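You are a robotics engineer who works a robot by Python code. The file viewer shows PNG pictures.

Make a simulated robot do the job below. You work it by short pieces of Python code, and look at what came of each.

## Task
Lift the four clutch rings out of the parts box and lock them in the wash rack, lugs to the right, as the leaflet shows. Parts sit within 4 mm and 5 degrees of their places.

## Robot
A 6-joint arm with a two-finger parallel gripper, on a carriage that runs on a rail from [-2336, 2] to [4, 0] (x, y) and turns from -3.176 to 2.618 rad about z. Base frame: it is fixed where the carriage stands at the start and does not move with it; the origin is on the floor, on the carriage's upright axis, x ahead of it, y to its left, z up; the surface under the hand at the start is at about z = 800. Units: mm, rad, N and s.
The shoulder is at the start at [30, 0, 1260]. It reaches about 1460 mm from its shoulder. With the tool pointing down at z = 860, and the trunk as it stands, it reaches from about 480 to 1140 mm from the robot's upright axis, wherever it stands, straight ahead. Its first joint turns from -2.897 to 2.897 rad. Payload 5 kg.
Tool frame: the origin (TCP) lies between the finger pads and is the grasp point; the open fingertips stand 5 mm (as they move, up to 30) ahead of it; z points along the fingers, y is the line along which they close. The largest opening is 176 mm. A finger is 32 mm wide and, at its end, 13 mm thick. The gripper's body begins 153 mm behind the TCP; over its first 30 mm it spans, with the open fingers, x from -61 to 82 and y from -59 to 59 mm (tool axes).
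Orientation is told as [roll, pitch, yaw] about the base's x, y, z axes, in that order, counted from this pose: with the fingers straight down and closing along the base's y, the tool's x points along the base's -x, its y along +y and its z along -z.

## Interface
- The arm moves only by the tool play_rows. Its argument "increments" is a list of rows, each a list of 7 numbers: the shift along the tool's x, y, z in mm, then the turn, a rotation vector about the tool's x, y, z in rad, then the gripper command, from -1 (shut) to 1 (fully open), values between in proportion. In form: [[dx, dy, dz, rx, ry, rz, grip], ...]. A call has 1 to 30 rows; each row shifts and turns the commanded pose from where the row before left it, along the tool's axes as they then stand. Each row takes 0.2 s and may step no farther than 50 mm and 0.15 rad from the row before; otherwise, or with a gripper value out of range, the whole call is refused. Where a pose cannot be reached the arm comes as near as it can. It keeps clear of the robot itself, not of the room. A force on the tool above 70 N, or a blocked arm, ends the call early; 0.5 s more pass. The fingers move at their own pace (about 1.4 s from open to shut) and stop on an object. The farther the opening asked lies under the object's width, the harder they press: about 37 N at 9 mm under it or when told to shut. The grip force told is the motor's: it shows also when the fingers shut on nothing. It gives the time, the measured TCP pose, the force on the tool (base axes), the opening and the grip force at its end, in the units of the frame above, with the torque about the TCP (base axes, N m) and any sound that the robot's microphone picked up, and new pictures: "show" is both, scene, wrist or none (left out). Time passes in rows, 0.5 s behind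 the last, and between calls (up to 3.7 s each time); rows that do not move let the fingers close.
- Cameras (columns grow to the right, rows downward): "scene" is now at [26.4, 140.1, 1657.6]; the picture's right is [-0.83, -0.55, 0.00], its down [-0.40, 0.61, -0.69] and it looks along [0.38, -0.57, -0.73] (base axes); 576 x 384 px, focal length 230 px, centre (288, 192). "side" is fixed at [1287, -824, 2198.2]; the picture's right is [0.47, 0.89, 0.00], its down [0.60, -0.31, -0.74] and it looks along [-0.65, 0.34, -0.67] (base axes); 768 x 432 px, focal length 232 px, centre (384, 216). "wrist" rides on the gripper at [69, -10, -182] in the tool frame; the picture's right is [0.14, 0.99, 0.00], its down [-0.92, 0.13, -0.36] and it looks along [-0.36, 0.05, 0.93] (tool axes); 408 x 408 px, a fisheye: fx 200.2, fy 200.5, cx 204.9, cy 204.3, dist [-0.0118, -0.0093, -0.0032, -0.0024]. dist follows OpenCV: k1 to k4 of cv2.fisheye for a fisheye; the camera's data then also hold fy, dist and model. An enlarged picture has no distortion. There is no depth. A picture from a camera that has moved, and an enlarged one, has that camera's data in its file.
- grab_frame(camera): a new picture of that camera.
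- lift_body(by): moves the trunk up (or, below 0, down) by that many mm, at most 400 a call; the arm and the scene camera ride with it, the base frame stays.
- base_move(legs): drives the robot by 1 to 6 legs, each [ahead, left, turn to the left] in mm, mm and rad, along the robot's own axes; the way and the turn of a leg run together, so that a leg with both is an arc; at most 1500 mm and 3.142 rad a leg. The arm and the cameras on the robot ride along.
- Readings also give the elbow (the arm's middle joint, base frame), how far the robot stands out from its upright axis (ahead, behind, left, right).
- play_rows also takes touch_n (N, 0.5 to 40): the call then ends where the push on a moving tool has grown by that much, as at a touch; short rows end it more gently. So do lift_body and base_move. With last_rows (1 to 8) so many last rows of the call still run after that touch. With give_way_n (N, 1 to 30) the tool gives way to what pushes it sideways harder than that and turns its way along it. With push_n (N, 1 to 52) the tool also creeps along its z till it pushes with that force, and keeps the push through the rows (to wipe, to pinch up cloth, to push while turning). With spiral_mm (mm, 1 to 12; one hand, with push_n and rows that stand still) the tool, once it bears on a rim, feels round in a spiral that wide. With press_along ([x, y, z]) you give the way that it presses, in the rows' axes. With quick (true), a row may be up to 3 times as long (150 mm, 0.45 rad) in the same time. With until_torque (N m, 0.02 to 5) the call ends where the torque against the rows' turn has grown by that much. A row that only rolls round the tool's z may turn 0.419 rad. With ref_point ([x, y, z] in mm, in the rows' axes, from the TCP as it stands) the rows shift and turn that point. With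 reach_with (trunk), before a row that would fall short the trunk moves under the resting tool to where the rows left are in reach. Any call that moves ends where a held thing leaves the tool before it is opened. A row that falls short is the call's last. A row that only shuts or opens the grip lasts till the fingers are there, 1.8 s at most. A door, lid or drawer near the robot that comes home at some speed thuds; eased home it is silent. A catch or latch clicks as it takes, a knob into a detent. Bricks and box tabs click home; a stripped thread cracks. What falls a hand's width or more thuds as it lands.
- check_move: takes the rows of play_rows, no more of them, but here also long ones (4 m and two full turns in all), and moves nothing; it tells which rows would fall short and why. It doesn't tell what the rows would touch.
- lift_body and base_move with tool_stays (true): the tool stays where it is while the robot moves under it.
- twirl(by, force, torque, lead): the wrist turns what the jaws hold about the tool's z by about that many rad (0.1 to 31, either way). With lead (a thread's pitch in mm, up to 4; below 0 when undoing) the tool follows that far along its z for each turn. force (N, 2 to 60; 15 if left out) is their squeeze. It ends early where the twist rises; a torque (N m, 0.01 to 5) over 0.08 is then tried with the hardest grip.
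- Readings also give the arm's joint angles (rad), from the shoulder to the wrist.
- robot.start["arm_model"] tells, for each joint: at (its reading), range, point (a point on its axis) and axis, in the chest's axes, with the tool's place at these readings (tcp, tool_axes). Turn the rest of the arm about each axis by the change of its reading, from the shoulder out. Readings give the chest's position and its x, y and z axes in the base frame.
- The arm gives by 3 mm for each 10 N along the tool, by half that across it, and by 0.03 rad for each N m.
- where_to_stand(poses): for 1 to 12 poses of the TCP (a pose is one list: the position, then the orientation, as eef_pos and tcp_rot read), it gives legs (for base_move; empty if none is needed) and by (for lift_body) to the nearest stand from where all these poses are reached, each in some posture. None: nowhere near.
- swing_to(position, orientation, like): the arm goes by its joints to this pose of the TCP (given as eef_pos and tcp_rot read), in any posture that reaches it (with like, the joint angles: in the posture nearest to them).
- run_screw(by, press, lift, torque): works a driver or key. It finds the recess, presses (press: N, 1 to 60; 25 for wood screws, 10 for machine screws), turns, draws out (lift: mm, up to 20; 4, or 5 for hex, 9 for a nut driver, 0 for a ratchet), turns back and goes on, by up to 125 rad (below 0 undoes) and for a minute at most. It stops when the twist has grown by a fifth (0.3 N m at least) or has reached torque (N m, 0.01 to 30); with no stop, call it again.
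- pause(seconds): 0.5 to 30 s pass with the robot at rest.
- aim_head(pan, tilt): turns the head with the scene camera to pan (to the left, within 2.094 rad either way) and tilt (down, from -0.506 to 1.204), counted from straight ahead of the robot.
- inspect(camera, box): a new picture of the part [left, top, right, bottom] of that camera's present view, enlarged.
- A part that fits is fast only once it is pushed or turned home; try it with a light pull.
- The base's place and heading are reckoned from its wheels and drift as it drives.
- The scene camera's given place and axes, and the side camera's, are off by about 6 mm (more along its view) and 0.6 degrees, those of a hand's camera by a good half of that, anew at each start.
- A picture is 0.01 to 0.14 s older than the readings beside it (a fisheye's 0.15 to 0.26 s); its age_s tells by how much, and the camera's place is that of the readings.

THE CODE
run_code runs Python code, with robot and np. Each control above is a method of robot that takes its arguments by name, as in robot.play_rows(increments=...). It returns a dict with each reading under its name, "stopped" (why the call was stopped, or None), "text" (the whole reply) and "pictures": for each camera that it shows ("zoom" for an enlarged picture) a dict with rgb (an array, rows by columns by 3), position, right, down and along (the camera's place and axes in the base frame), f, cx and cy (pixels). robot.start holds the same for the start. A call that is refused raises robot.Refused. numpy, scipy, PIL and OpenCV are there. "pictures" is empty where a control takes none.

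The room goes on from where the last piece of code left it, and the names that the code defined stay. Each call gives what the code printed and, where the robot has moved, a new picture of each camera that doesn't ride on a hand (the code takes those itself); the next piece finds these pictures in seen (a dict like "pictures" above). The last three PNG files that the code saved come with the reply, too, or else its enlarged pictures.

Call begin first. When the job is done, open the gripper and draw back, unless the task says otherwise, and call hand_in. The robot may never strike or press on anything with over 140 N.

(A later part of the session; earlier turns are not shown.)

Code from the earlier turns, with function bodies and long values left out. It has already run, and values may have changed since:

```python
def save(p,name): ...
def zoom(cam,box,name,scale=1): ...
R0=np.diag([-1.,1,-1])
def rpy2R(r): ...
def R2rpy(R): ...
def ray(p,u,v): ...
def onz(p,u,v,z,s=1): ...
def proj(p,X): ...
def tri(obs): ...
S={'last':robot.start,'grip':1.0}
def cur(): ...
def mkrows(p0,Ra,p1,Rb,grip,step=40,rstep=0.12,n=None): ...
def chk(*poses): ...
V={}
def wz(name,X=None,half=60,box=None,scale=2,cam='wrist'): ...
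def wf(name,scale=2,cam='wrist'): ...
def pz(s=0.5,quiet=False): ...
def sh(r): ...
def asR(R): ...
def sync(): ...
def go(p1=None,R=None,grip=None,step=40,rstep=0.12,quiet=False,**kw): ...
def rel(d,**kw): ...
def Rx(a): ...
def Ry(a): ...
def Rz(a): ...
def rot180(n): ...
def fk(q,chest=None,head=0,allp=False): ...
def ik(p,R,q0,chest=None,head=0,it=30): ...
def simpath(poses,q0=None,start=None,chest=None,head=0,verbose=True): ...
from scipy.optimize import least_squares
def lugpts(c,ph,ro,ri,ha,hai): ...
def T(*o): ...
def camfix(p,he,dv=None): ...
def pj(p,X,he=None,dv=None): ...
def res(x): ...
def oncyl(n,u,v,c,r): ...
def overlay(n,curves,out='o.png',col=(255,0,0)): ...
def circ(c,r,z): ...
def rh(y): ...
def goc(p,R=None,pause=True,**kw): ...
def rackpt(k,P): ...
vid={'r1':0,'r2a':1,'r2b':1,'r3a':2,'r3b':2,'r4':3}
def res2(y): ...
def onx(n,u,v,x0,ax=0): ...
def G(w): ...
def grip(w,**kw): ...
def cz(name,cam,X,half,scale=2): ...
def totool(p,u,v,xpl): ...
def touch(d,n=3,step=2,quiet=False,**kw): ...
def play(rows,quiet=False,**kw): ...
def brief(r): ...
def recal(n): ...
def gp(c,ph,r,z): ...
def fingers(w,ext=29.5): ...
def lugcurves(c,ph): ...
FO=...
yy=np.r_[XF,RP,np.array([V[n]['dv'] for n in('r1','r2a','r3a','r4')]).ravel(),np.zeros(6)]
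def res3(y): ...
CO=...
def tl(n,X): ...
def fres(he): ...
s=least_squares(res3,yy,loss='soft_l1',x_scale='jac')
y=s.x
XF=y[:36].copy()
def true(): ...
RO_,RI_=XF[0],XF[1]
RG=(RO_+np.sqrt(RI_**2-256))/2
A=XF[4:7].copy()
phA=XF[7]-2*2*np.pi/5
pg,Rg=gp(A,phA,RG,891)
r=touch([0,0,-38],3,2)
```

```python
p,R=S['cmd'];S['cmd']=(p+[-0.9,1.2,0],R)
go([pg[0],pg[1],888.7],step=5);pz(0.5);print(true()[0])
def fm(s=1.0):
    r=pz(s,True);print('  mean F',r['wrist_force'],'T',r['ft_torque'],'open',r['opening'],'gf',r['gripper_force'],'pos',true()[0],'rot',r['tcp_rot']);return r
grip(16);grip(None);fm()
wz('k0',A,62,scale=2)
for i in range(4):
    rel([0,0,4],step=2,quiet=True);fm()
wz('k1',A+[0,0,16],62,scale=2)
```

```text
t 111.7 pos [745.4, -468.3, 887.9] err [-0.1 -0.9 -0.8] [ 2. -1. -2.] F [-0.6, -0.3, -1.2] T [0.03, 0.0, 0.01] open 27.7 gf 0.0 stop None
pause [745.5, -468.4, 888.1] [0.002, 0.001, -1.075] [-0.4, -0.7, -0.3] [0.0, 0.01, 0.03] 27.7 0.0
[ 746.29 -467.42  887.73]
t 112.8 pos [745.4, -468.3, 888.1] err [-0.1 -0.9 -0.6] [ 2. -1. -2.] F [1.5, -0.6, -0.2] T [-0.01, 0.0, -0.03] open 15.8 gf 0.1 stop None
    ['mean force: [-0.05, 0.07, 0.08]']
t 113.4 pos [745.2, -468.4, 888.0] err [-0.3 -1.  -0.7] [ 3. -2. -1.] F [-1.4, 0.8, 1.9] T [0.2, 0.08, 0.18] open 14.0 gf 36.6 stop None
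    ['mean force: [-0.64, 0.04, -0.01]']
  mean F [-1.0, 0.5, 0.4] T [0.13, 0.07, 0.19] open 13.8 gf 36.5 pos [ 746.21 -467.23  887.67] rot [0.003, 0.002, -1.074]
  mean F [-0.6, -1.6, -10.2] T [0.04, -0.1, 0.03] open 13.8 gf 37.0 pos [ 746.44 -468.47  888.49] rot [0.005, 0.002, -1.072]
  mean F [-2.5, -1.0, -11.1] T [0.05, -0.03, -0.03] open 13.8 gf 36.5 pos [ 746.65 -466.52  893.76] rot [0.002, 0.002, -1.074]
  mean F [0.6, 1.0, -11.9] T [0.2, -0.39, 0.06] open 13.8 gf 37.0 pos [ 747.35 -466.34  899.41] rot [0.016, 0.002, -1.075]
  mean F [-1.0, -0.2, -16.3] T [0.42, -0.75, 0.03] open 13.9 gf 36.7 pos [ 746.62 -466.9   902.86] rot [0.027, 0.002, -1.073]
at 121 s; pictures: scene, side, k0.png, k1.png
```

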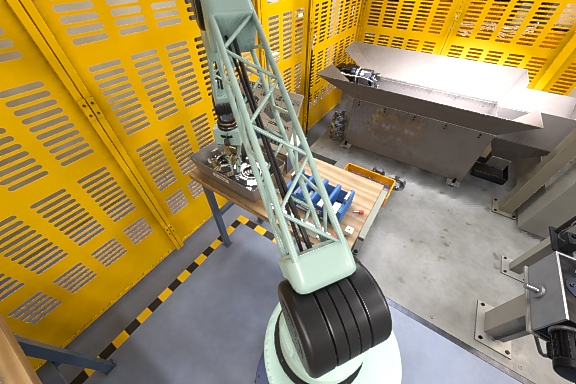

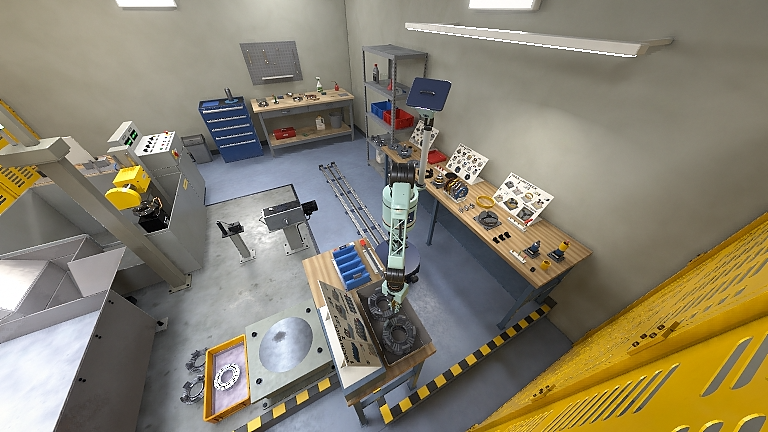

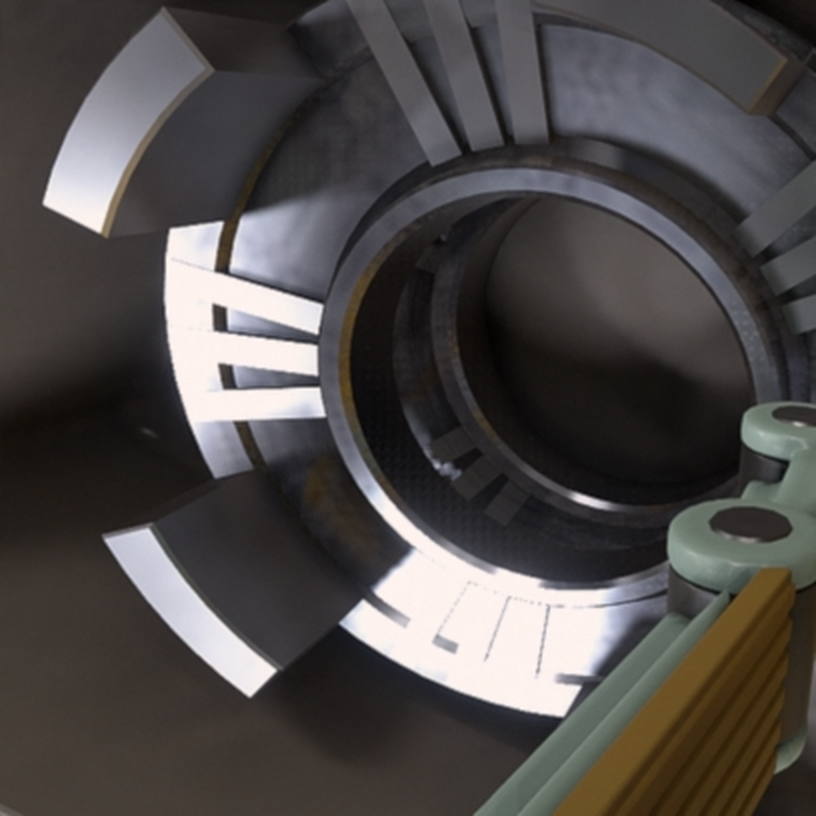

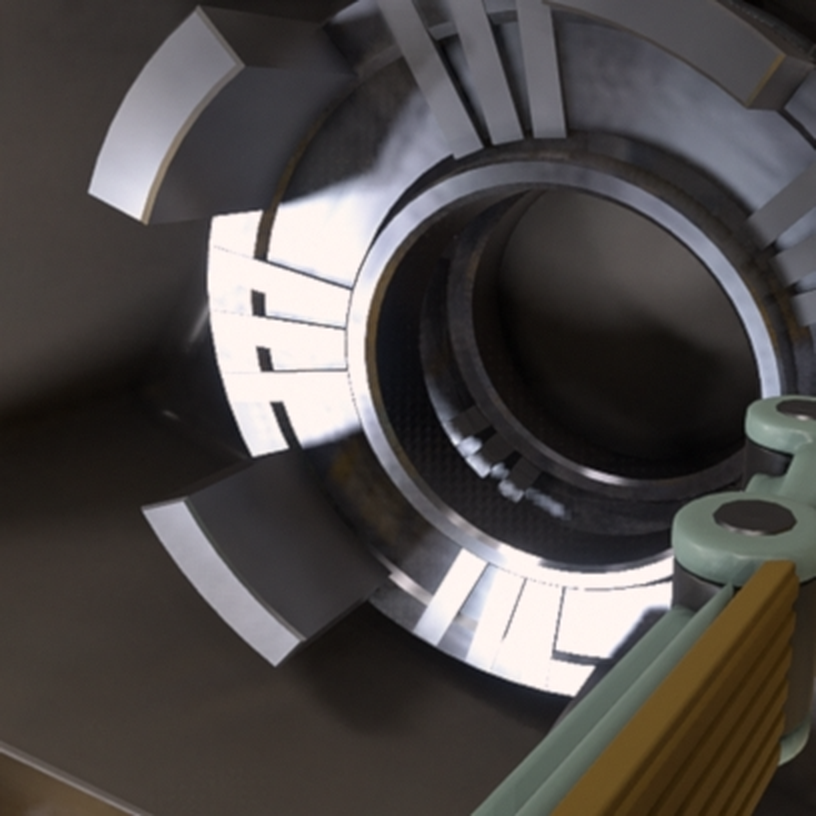

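```python
for i in range(5):
    rel([0,0,3],step=2,quiet=True);r=fm()
    if r['opening']>16 or r['opening']<10:break
wz('k2',A+[0,0,20],75,scale=3)
```

```text
mean F [-0.2, -0.1, -16.3] T [0.49, -0.99, 0.06] open 14.5 gf 36.5 pos [ 746.31 -467.41  905.1 ] rot [0.034, 0.0, -1.073]
  mean F [0.0, 0.2, -16.4] T [0.51, -0.97, 0.06] open 14.6 gf 36.6 pos [ 745.89 -468.01  908.15] rot [0.033, -0.001, -1.072]
  mean F [-1.5, -0.2, -16.9] T [0.48, -0.97, -0.01] open 15.3 gf 36.7 pos [ 745.52 -468.04  911.33] rot [0.034, 0.001, -1.075]
  mean F [0.2, 0.0, -17.0] T [0.51, -1.0, 0.04] open 15.8 gf 36.6 pos [ 744.42 -467.64  912.83] rot [0.034, 0.001, -1.075]
  mean F [-0.1, -0.2, -16.7] T [0.5, -0.97, -0.02] open 16.3 gf 36.2 pos [ 745.62 -467.17  917.41] rot [0.035, 0.0, -1.074]
at 130 s; pictures: scene, side, k2.png
```

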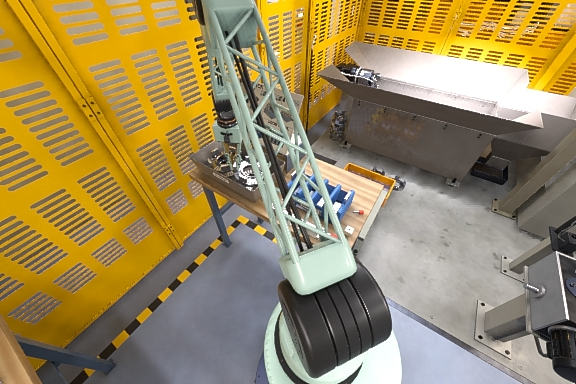

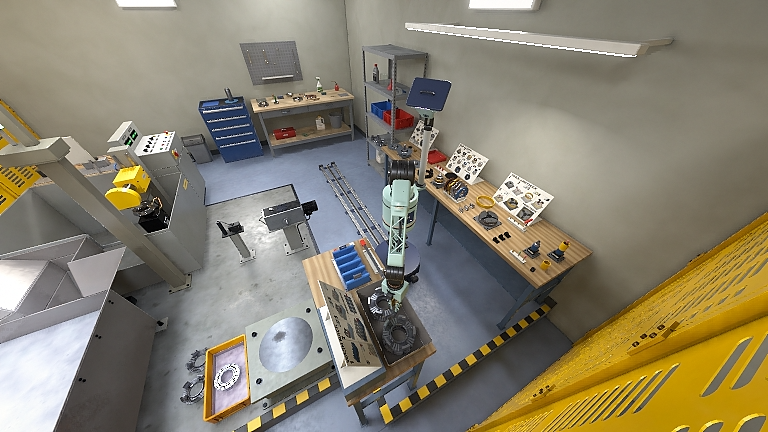

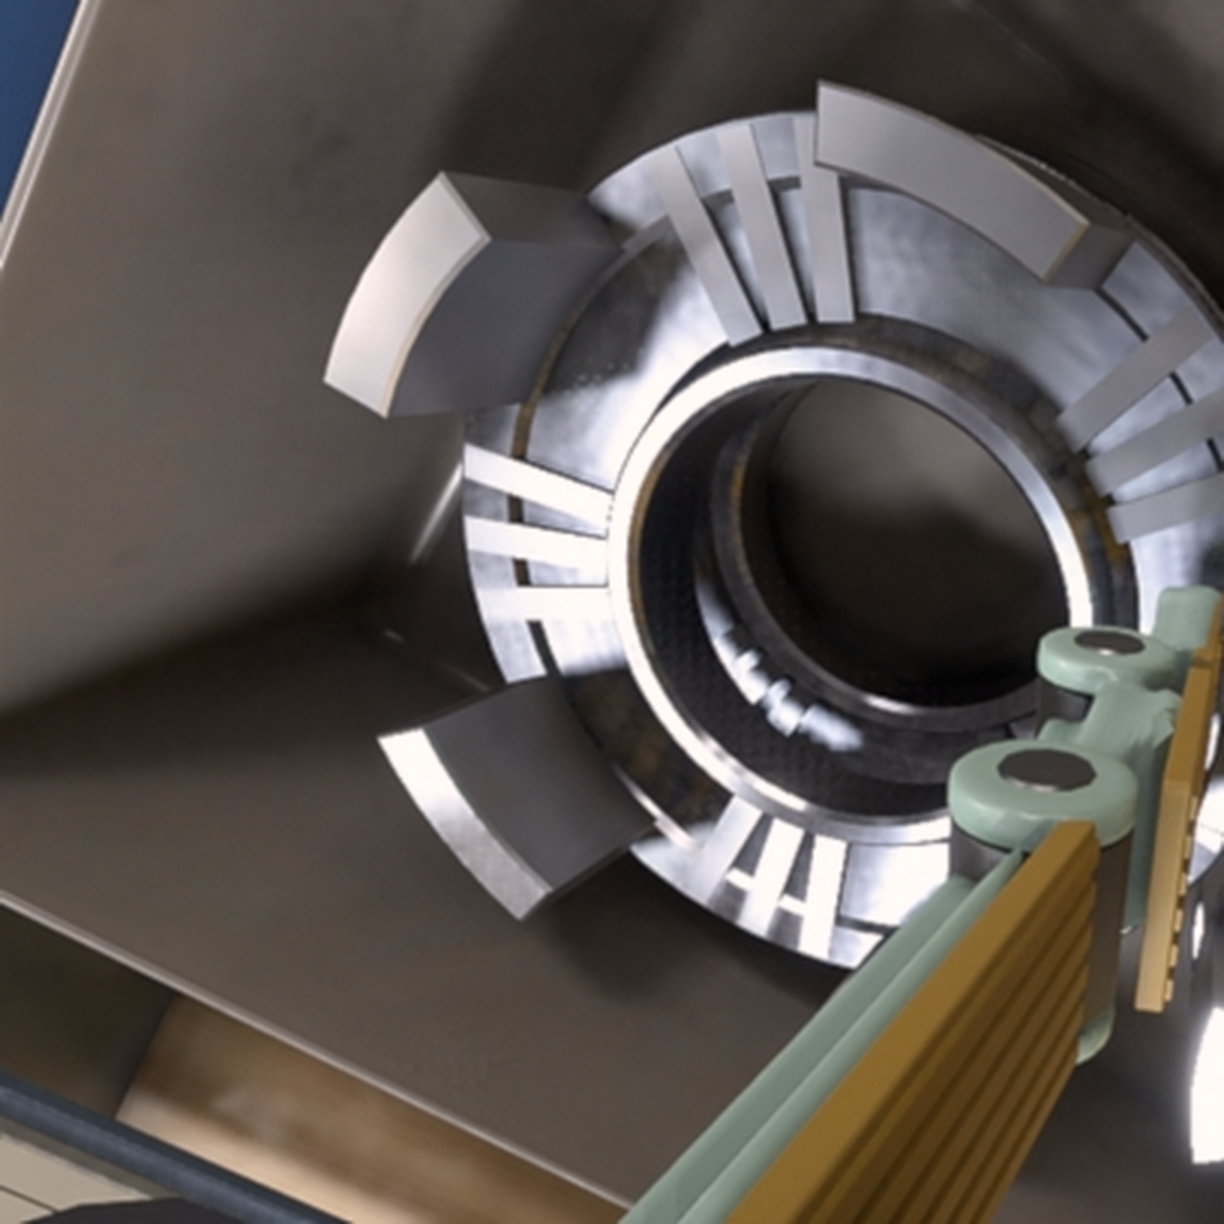

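```python
p,R=S['cmd']
go([p[0],p[1],896],step=2);fm()
go([p[0],p[1],889],step=1);fm()
grip(18);grip(28);fm()
goc([p[0],p[1],960],step=15)
wz('a4',A,75,scale=3);overlay('a4',lugcurves(A,phA),'o.png')
```

```text
t 132.7 pos [747.0, -467.1, 895.3] err [ 1.5  0.3 -0.7] [0. 1. 0.] F [2.0, 2.0, -8.7] T [-0.11, 0.04, 0.01] open 13.3 gf 36.8 stop None
  mean F [1.8, 2.0, -9.3] T [-0.08, 0.03, 0.03] open 13.3 gf 36.8 pos [ 745.67 -466.81  895.41] rot [0.0, 0.001, -1.073]
t 135.3 pos [746.4, -468.8, 888.6] err [ 0.9 -1.4 -0.4] [ 1. -3. -1.] F [2.5, 2.6, -6.9] T [-0.12, -0.05, 0.02] open 13.3 gf 36.4 stop None
  mean F [1.6, 2.2, -6.1] T [-0.03, -0.04, 0.06] open 13.3 gf 36.5 pos [ 746.19 -467.05  890.  ] rot [0.003, 0.0, -1.074]
t 137.9 pos [746.3, -469.1, 888.8] err [ 0.8 -1.7 -0.2] [-0. -1. -3.] F [-0.1, 0.2, 0.6] T [0.0, 0.0, 0.01] open 17.6 gf 0.1 stop None
    ['mean force: [-0.32, -0.02, -1.95]']
t 138.6 pos [746.3, -469.1, 888.7] err [ 0.8 -1.7 -0.3] [-0. -1. -3.] F [0.3, -0.9, 0.2] T [-0.03, 0.01, 0.01] open 27.7 gf 0.0 stop None
    ['mean force: [0.02, 0.01, 0.06]']
  mean F [0.2, -0.2, 0.3] T [0.02, -0.02, -0.01] open 27.7 gf 0.1 pos [ 746.14 -467.37  890.15] rot [0.001, -0.001, -1.076]
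t 141.0 pos [745.2, -467.9, 958.6] err [-0.3 -0.5 -1.4] [-0. -4. -3.] F [0.7, -0.3, -0.9] T [0.02, 0.01, 0.02] open 27.7 gf 0.0 stop None
at 142 s; pictures: scene, side, a4.png, o.png
```

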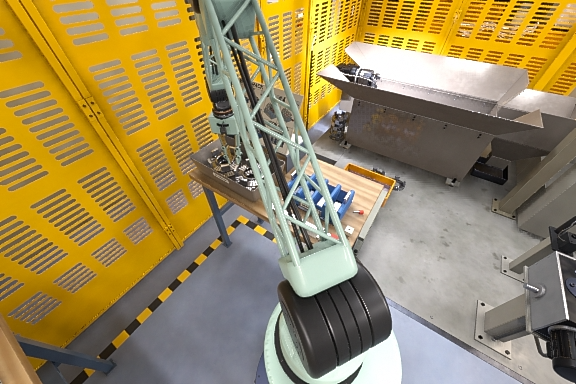

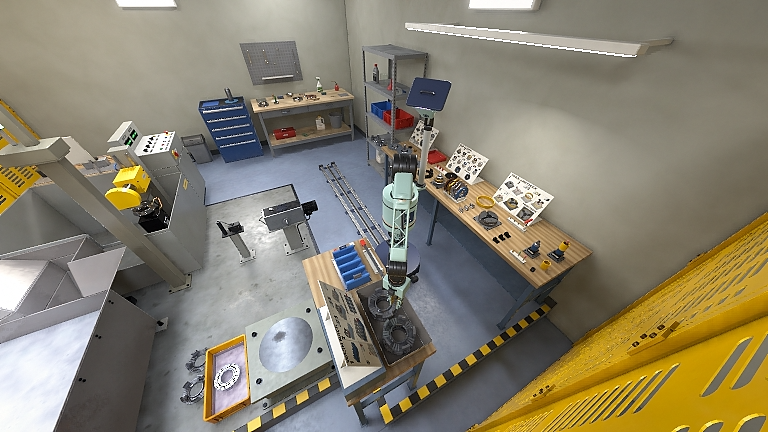

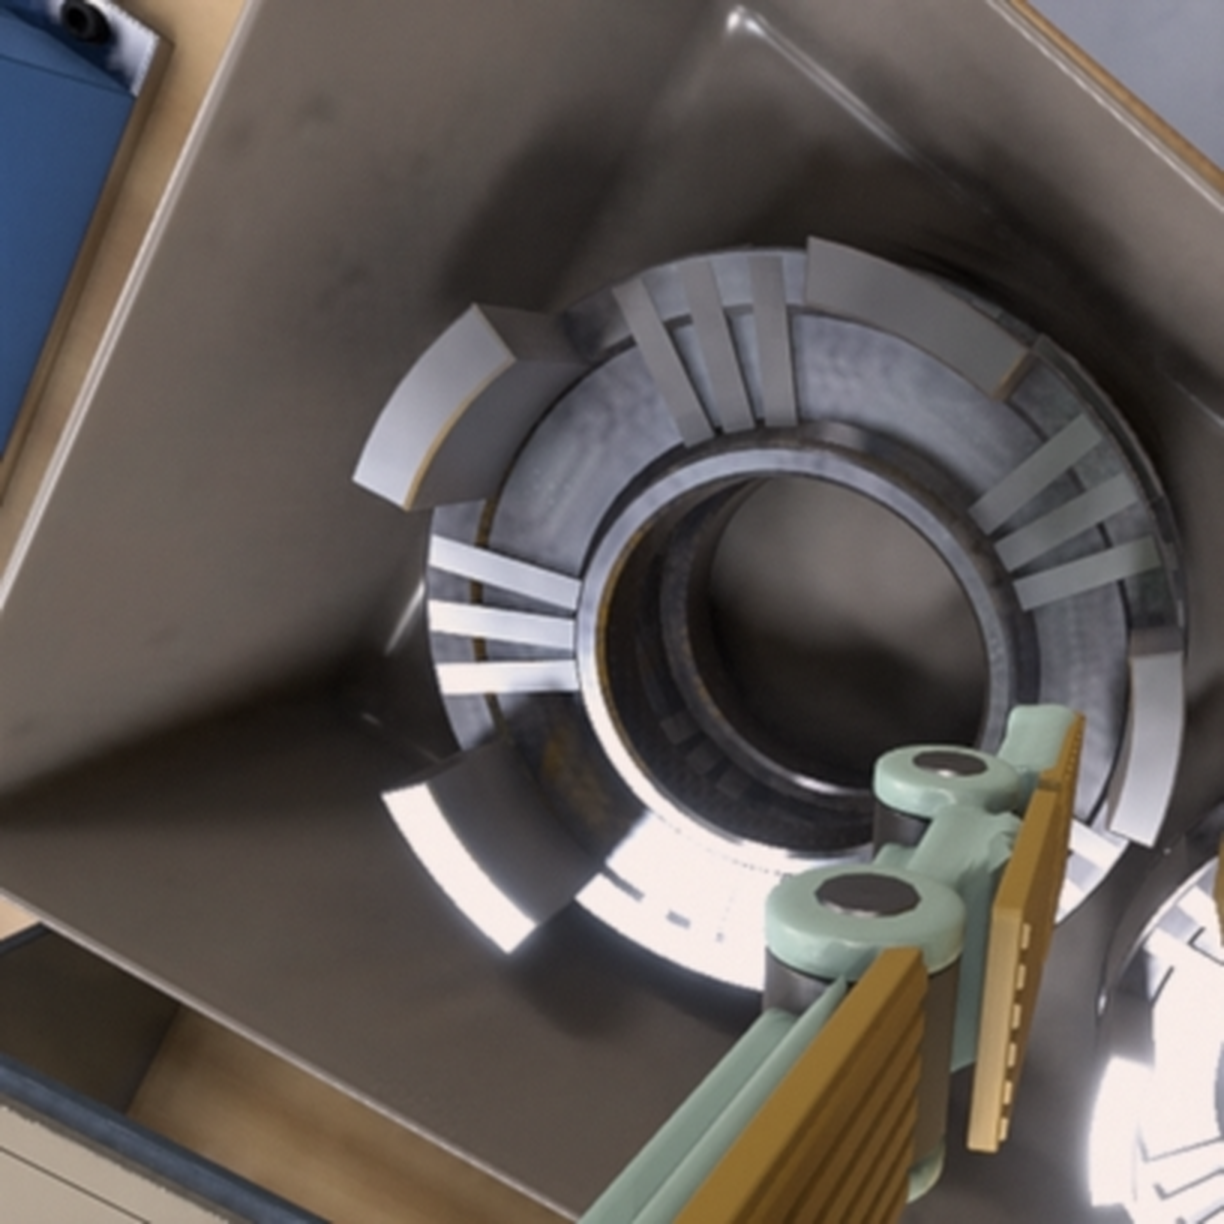

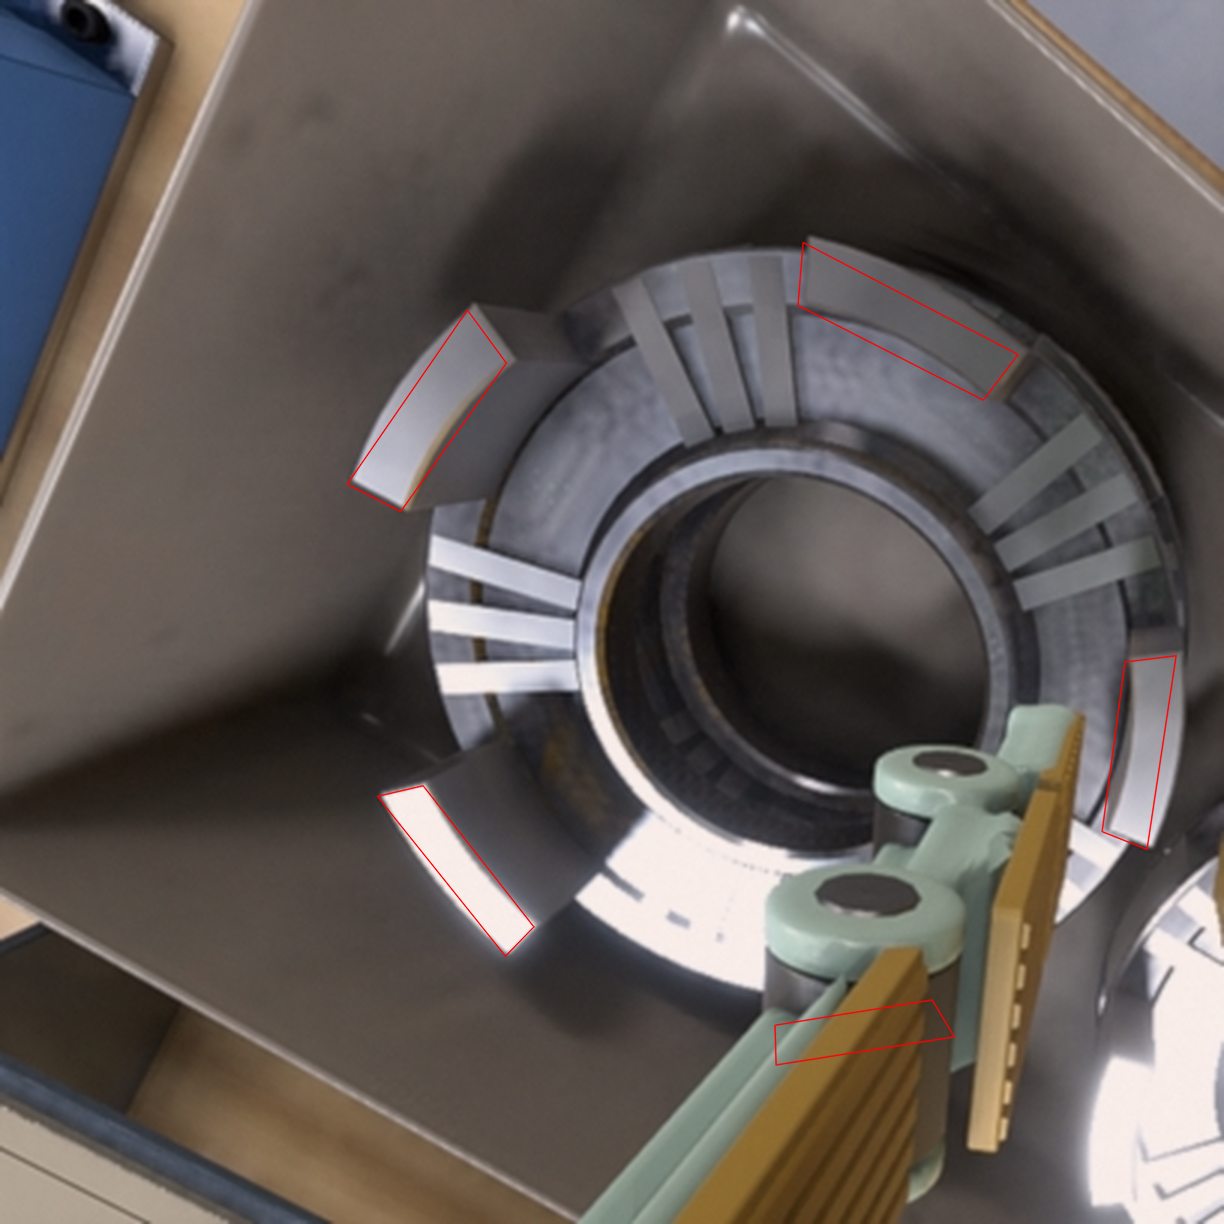

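```python
def fitring(obs,c0,ph0,fixz=True):
    def f(x):
        L=lugpts([x[0],x[1],c0[2] if fixz else x[3]],x[2],*XF[:4]).reshape(-1,3);out=[]
        for n,pts in obs.items():
            U=pj(V[n],L)
            for uv in pts:
                d=U-uv;out+=list(d[np.argmin((d**2).sum(1))])
        return np.array(out)
    s=least_squares(f,[c0[0],c0[1],ph0]+([] if fixz else [c0[2]]),loss='soft_l1',f_scale=3);print('fit',s.x,np.degrees(s.x[2]),'rms',np.sqrt(np.mean(s.fun**2)))
    return np.array([s.x[0],s.x[1],c0[2] if fixz else s.x[3]]),s.x[2]
A,phA=fitring({'a4':[(474,303),(353,479),(514,357),(407,509),(383,794),(511,953),(809,236),(1180,652),(1153,845),(1112,830)]},A,phA)
RB=64.9
pg,Rg=gp(A,phA,RB,876)
goc(pg+[0,0,70],Rg,grip=G(62));goc(pg+[0,0,48],Rg,step=10)
r=touch([0,0,-48],3,3);pz(0.5);print(true()[0]-pg)
grip(52);grip(None);fm()
for i in range(8):
    rel([0,0,3],step=2,quiet=True);r=fm(0.7)
wz('k3',A+[0,0,20],75,scale=3)
```

```text
fit [ 673.84 -505.17    0.5 ] 28.53544381358366 rms 1.47371335347769
t 142.3 pos [730.9, -472.9, 946.5] err [0.  1.3 0.5] [ 1. -3. -3.] F [-0.5, 1.1, -0.1] T [0.03, 0.02, 0.03] open 61.8 gf 0.1 stop None
t 144.0 pos [730.6, -473.6, 923.7] err [-0.3  0.6 -0.3] [-0. -1. -3.] F [0.3, -0.7, 0.1] T [0.02, 0.01, 0.01] open 61.8 gf 0.1 stop None
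t 148.3 pos [732.3, -474.4, 875.4] err [ 1.4 -0.2 -0.6] [-0. -1. -3.] F [-0.6, 0.2, 0.2] T [0.0, -0.01, 0.05] open 61.8 gf 0.1 stop None
pause [732.3, -474.6, 875.4] [0.001, -0.001, -1.076] [0.1, -0.5, -0.5] [0.0, 0.0, -0.04] 61.8 0.1
[ 0.08  0.9  -1.05]
t 149.3 pos [732.2, -474.5, 875.4] err [ 1.3 -0.3 -0.6] [-0. -1. -3.] F [0.1, 0.3, 0.6] T [0.0, 0.03, -0.01] open 52.3 gf 0.0 stop None
    ['mean force: [-0.14, 0.19, 0.04]']
t 150.3 pos [731.3, -474.7, 876.4] err [ 0.4 -0.5  0.4] [-1.  2.  6.] F [-3.7, -3.0, -0.3] T [-0.27, -0.08, 0.22] open 48.7 gf 36.2 stop None
    ['mean force: [-1.59, -1.38, 0.21]']
  mean F [-2.6, -1.5, 1.4] T [0.14, 0.33, 0.14] open 48.7 gf 36.4 pos [ 731.21 -474.99  875.85] rot [-0.003, -0.003, -1.07]
  mean F [0.6, 0.2, -6.9] T [0.21, 0.0, 0.15] open 48.7 gf 36.4 pos [ 731.01 -474.57  875.63] rot [-0.005, 0.0, -1.072]
  mean F [0.3, -1.5, -12.3] T [0.0, -0.24, 0.18] open 48.7 gf 36.6 pos [ 730.37 -473.08  878.1 ] rot [0.006, -0.001, -1.07]
  mean F [-0.3, -0.8, -14.6] T [0.2, -0.43, 0.04] open 48.7 gf 35.8 pos [ 730.48 -474.17  880.49] rot [0.014, 0.002, -1.074]
  mean F [0.1, -0.2, -15.6] T [0.28, -0.6, 0.06] open 48.7 gf 36.9 pos [ 731.91 -475.41  883.43] rot [0.015, 0.0, -1.074]
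  mean F [-0.4, -0.4, -17.4] T [0.41, -0.8, 0.02] open 48.7 gf 36.9 pos [ 730.99 -473.7   884.34] rot [0.023, 0.0, -1.076]
  mean F [-0.3, 0.4, -18.6] T [0.45, -0.92, 0.05] open 49.3 gf 36.8 pos [ 732.07 -472.87  887.46] rot [0.027, -0.001, -1.075]
  mean F [-0.8, -0.3, -18.1] T [0.49, -0.85, 0.02] open 49.6 gf 36.6 pos [ 732.27 -473.77  891.46] rot [0.027, -0.001, -1.075]
  mean F [-1.1, 0.1, -15.1] T [0.33, -0.37, 0.02] open 50.9 gf 37.0 pos [ 732.21 -473.91  899.53] rot [0.003, 0.004, -1.069]
at 163 s; pictures: scene, side, k3.png
```

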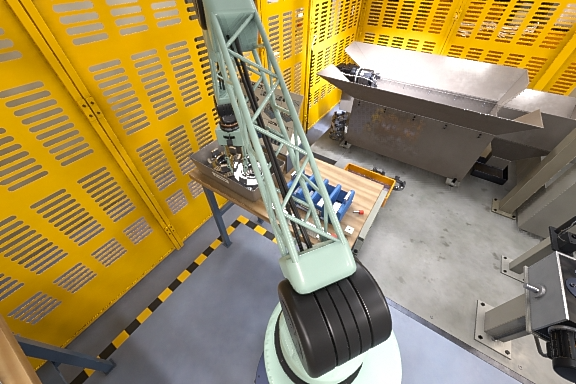

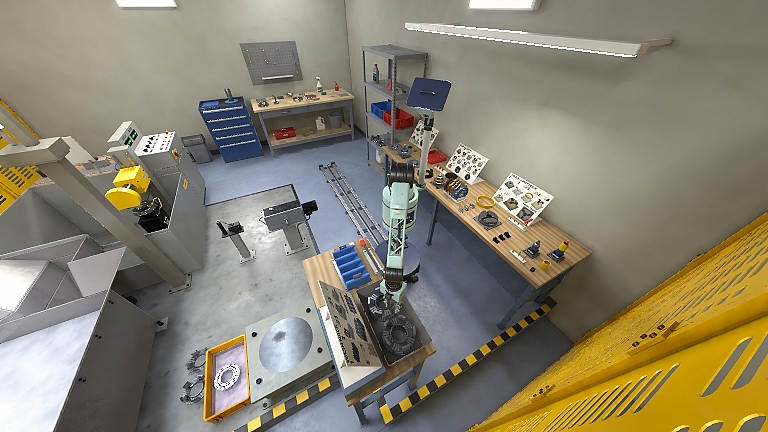

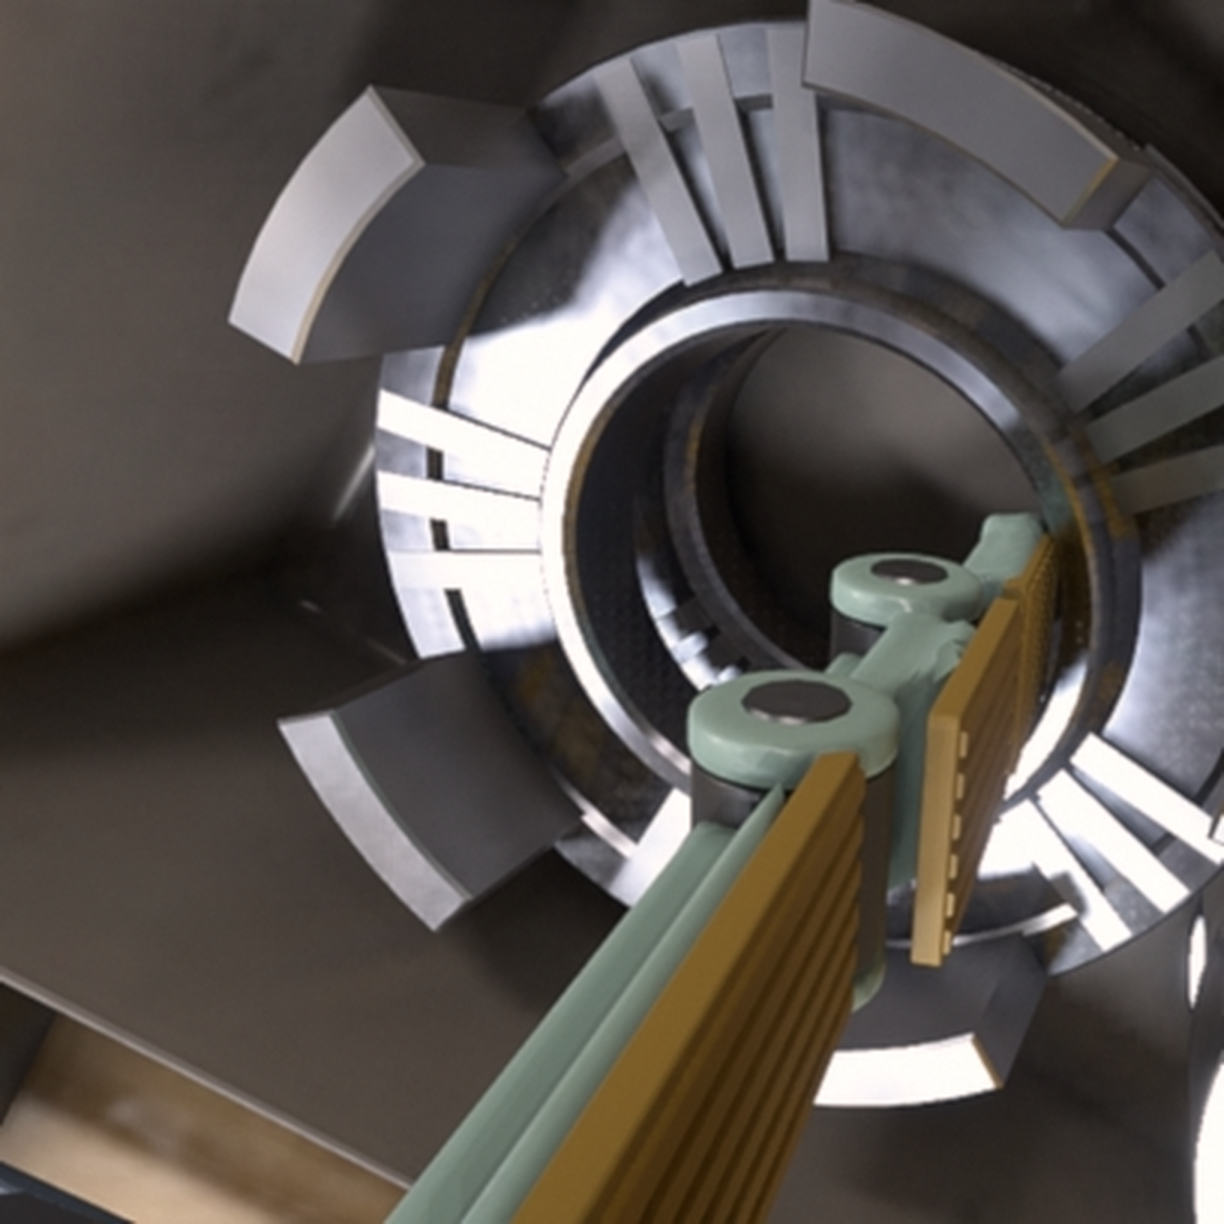

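```python
for i in range(10):
    rel([0,0,-3 if i<5 else -2],step=1.5,quiet=True);r=fm(0.5)
    if r['wrist_force'][2]>-3:break
grip(53);grip(62);fm()
p,R=S['cmd']
goc([p[0],p[1],965],step=15)
wz('a5',A,75,scale=3);overlay('a5',lugcurves(A,phA)+[circ(A,49.3,867.3),circ(A,44.1,867.3)],'o.png')
```

```text
mean F [-0.1, 0.2, -12.4] T [0.15, -0.29, 0.03] open 50.4 gf 36.7 pos [ 731.86 -473.06  897.39] rot [-0.006, -0.001, -1.068]
  mean F [0.3, 0.3, -12.9] T [0.16, -0.2, -0.04] open 50.2 gf 36.4 pos [ 731.37 -474.3   895.05] rot [-0.006, 0.001, -1.072]
  mean F [0.4, 0.4, -12.7] T [0.07, -0.17, -0.01] open 49.6 gf 36.9 pos [ 732.51 -472.38  892.14] rot [-0.007, 0.004, -1.069]
  mean F [0.5, 0.5, -13.1] T [0.05, -0.16, 0.06] open 49.6 gf 36.7 pos [ 730.8  -474.55  888.32] rot [-0.01, 0.001, -1.067]
  mean F [0.4, 0.6, -11.7] T [0.03, -0.12, -0.04] open 49.3 gf 36.8 pos [ 731.55 -474.14  885.88] rot [-0.012, 0.0, -1.071]
  mean F [-0.2, 0.5, -11.1] T [-0.07, 0.06, 0.03] open 48.8 gf 36.6 pos [ 731.73 -473.59  885.  ] rot [-0.018, -0.001, -1.07]
  mean F [1.1, 0.8, -10.5] T [-0.15, 0.16, -0.06] open 48.8 gf 36.4 pos [ 732.31 -474.12  882.15] rot [-0.022, 0.001, -1.07]
  mean F [1.2, 0.8, -6.5] T [-0.17, 0.37, 0.05] open 48.8 gf 36.1 pos [ 731.1  -473.19  881.17] rot [-0.023, 0.002, -1.071]
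  mean F [-1.9, 2.2, 2.5] T [0.28, 0.34, 0.27] open 48.8 gf 36.7 pos [ 731.24 -473.48  881.74] rot [-0.017, 0.0, -1.071]
t 175.7 pos [730.9, -475.4, 883.6] err [ 0.  -1.2  6.6] [-8. 14. -3.] F [0.1, 0.5, -0.5] T [0.04, 0.0, -0.03] open 53.2 gf 0.0 stop None
    ['mean force: [-0.19, -0.18, -3.38]']
t 176.2 pos [730.8, -475.3, 883.6] err [-0.1 -1.1  6.6] [-9. 13. -3.] F [-1.0, -0.3, -0.1] T [0.01, 0.01, 0.0] open 62.7 gf 0.0 stop None
    ['mean force: [0.12, 0.24, 0.12]']
  mean F [-0.6, 0.8, 1.5] T [0.0, -0.02, 0.0] open 62.7 gf 0.0 pos [ 729.5  -474.    883.68] rot [-0.016, -0.002, -1.076]
t 178.9 pos [731.6, -475.1, 965.5] err [ 0.7 -0.9  0.5] [-3.  1. -2.] F [0.5, 0.1, 0.0] T [0.07, 0.0, -0.01] open 62.7 gf 0.0 stop None
at 179 s; pictures: scene, side, a5.png, o.png
```

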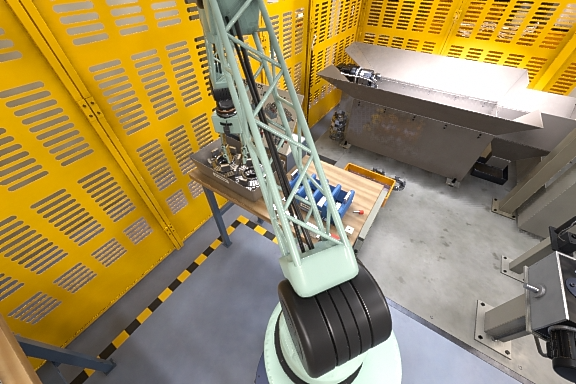

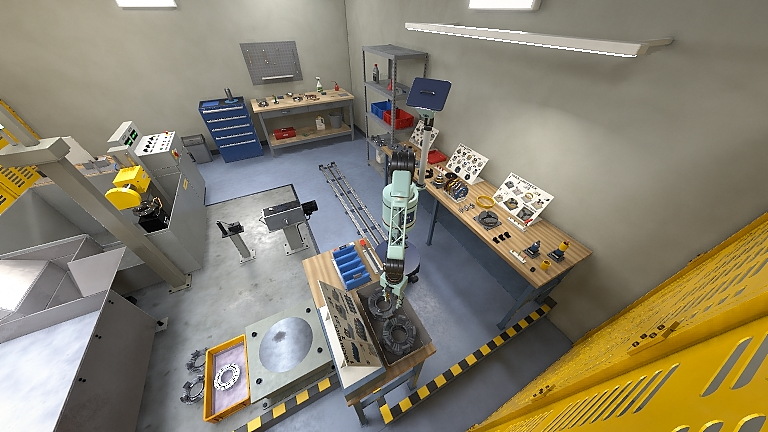

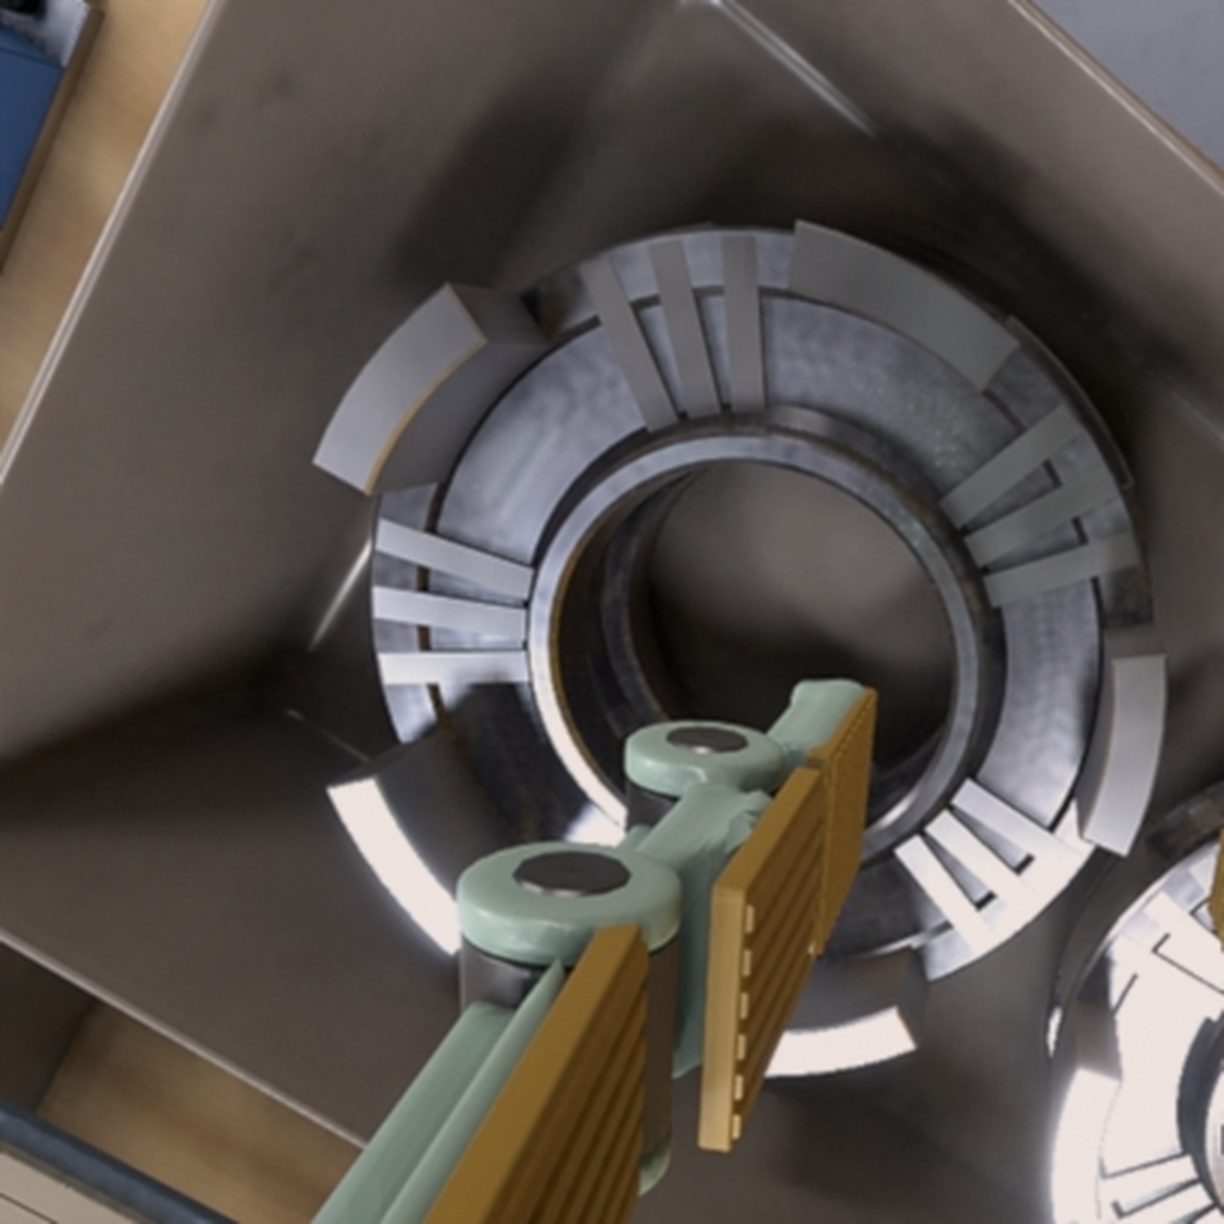

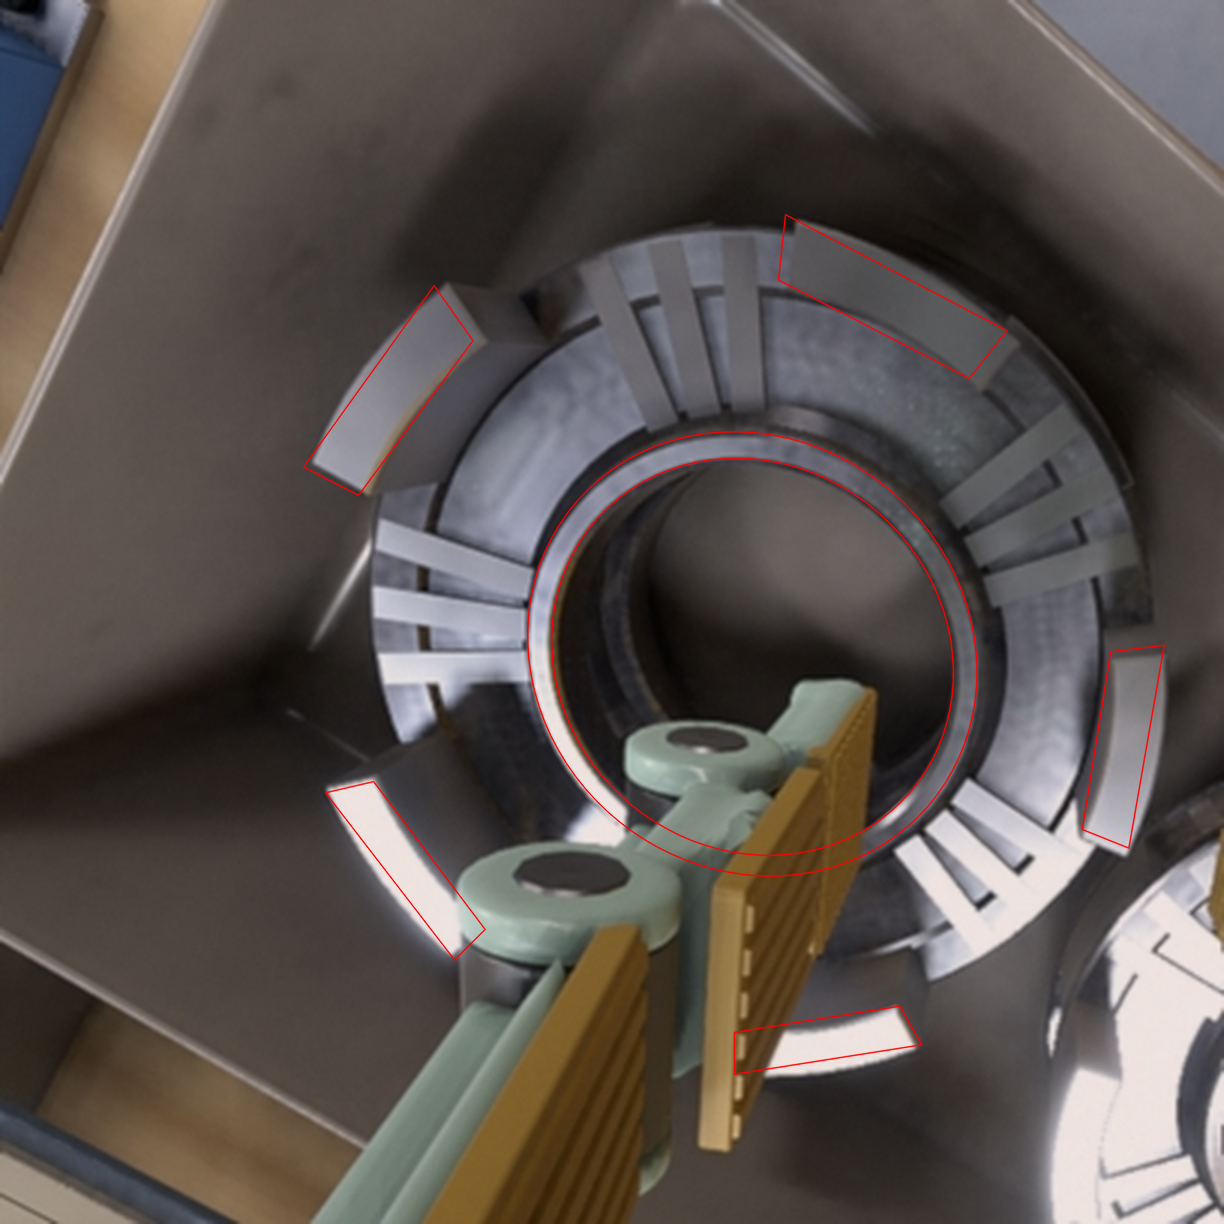

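```python
A,phA=fitring({'a5':[(449,284),(313,461),(488,341),(369,494),(328,789),(375,778),(799,219),(1166,655),(1126,856),(1085,838),(917,1048)]},A,phA)
def ext(w): return 30-90.6+np.sqrt(90.6**2-(w/2-25)**2)
Rh=Rz(phA-np.pi)@R0
print(R2rpy(Rh))
Rh=Rz(phA)@R0   # closing across the chosen lug's direction
print(R2rpy(Rh))
goc([A[0],A[1],965],Rh,grip=G(109));goc([A[0],A[1],925],Rh,step=10)
print(true()[0]-S['cmd'][0])
wz('h2',[A[0],A[1],867],58,scale=3)
p,R=cur()
overlay('h2',lugcurves(A,phA)+[circ(A,49.3,867.3)]+[np.array(f)+[0,0,867.3-(p[2]-ext(109))] for f in fingers(109,ext(109))],'o.png')
```

```text
fit [ 675.08 -505.08    0.48] 27.4754429673551 rms 1.8669064306402272
[ 0.    0.   -2.66]
[0.   0.   0.48]
t 182.6 pos [675.1, -506.3, 964.1] err [ 0.  -1.2 -0.9] [ 4. -0.  7.] F [0.0, 0.4, -1.1] T [0.02, 0.0, -0.02] open 109.0 gf 0.2 stop None
t 184.6 pos [676.3, -505.3, 925.1] err [ 1.2 -0.2  0.1] [2. 0. 3.] F [-0.1, 0.3, 0.3] T [-0.01, -0.02, -0.04] open 109.0 gf 0.0 stop None
[ 0.27 -1.67 -1.24]
at 185 s; pictures: scene, side, h2.png, o.png
```

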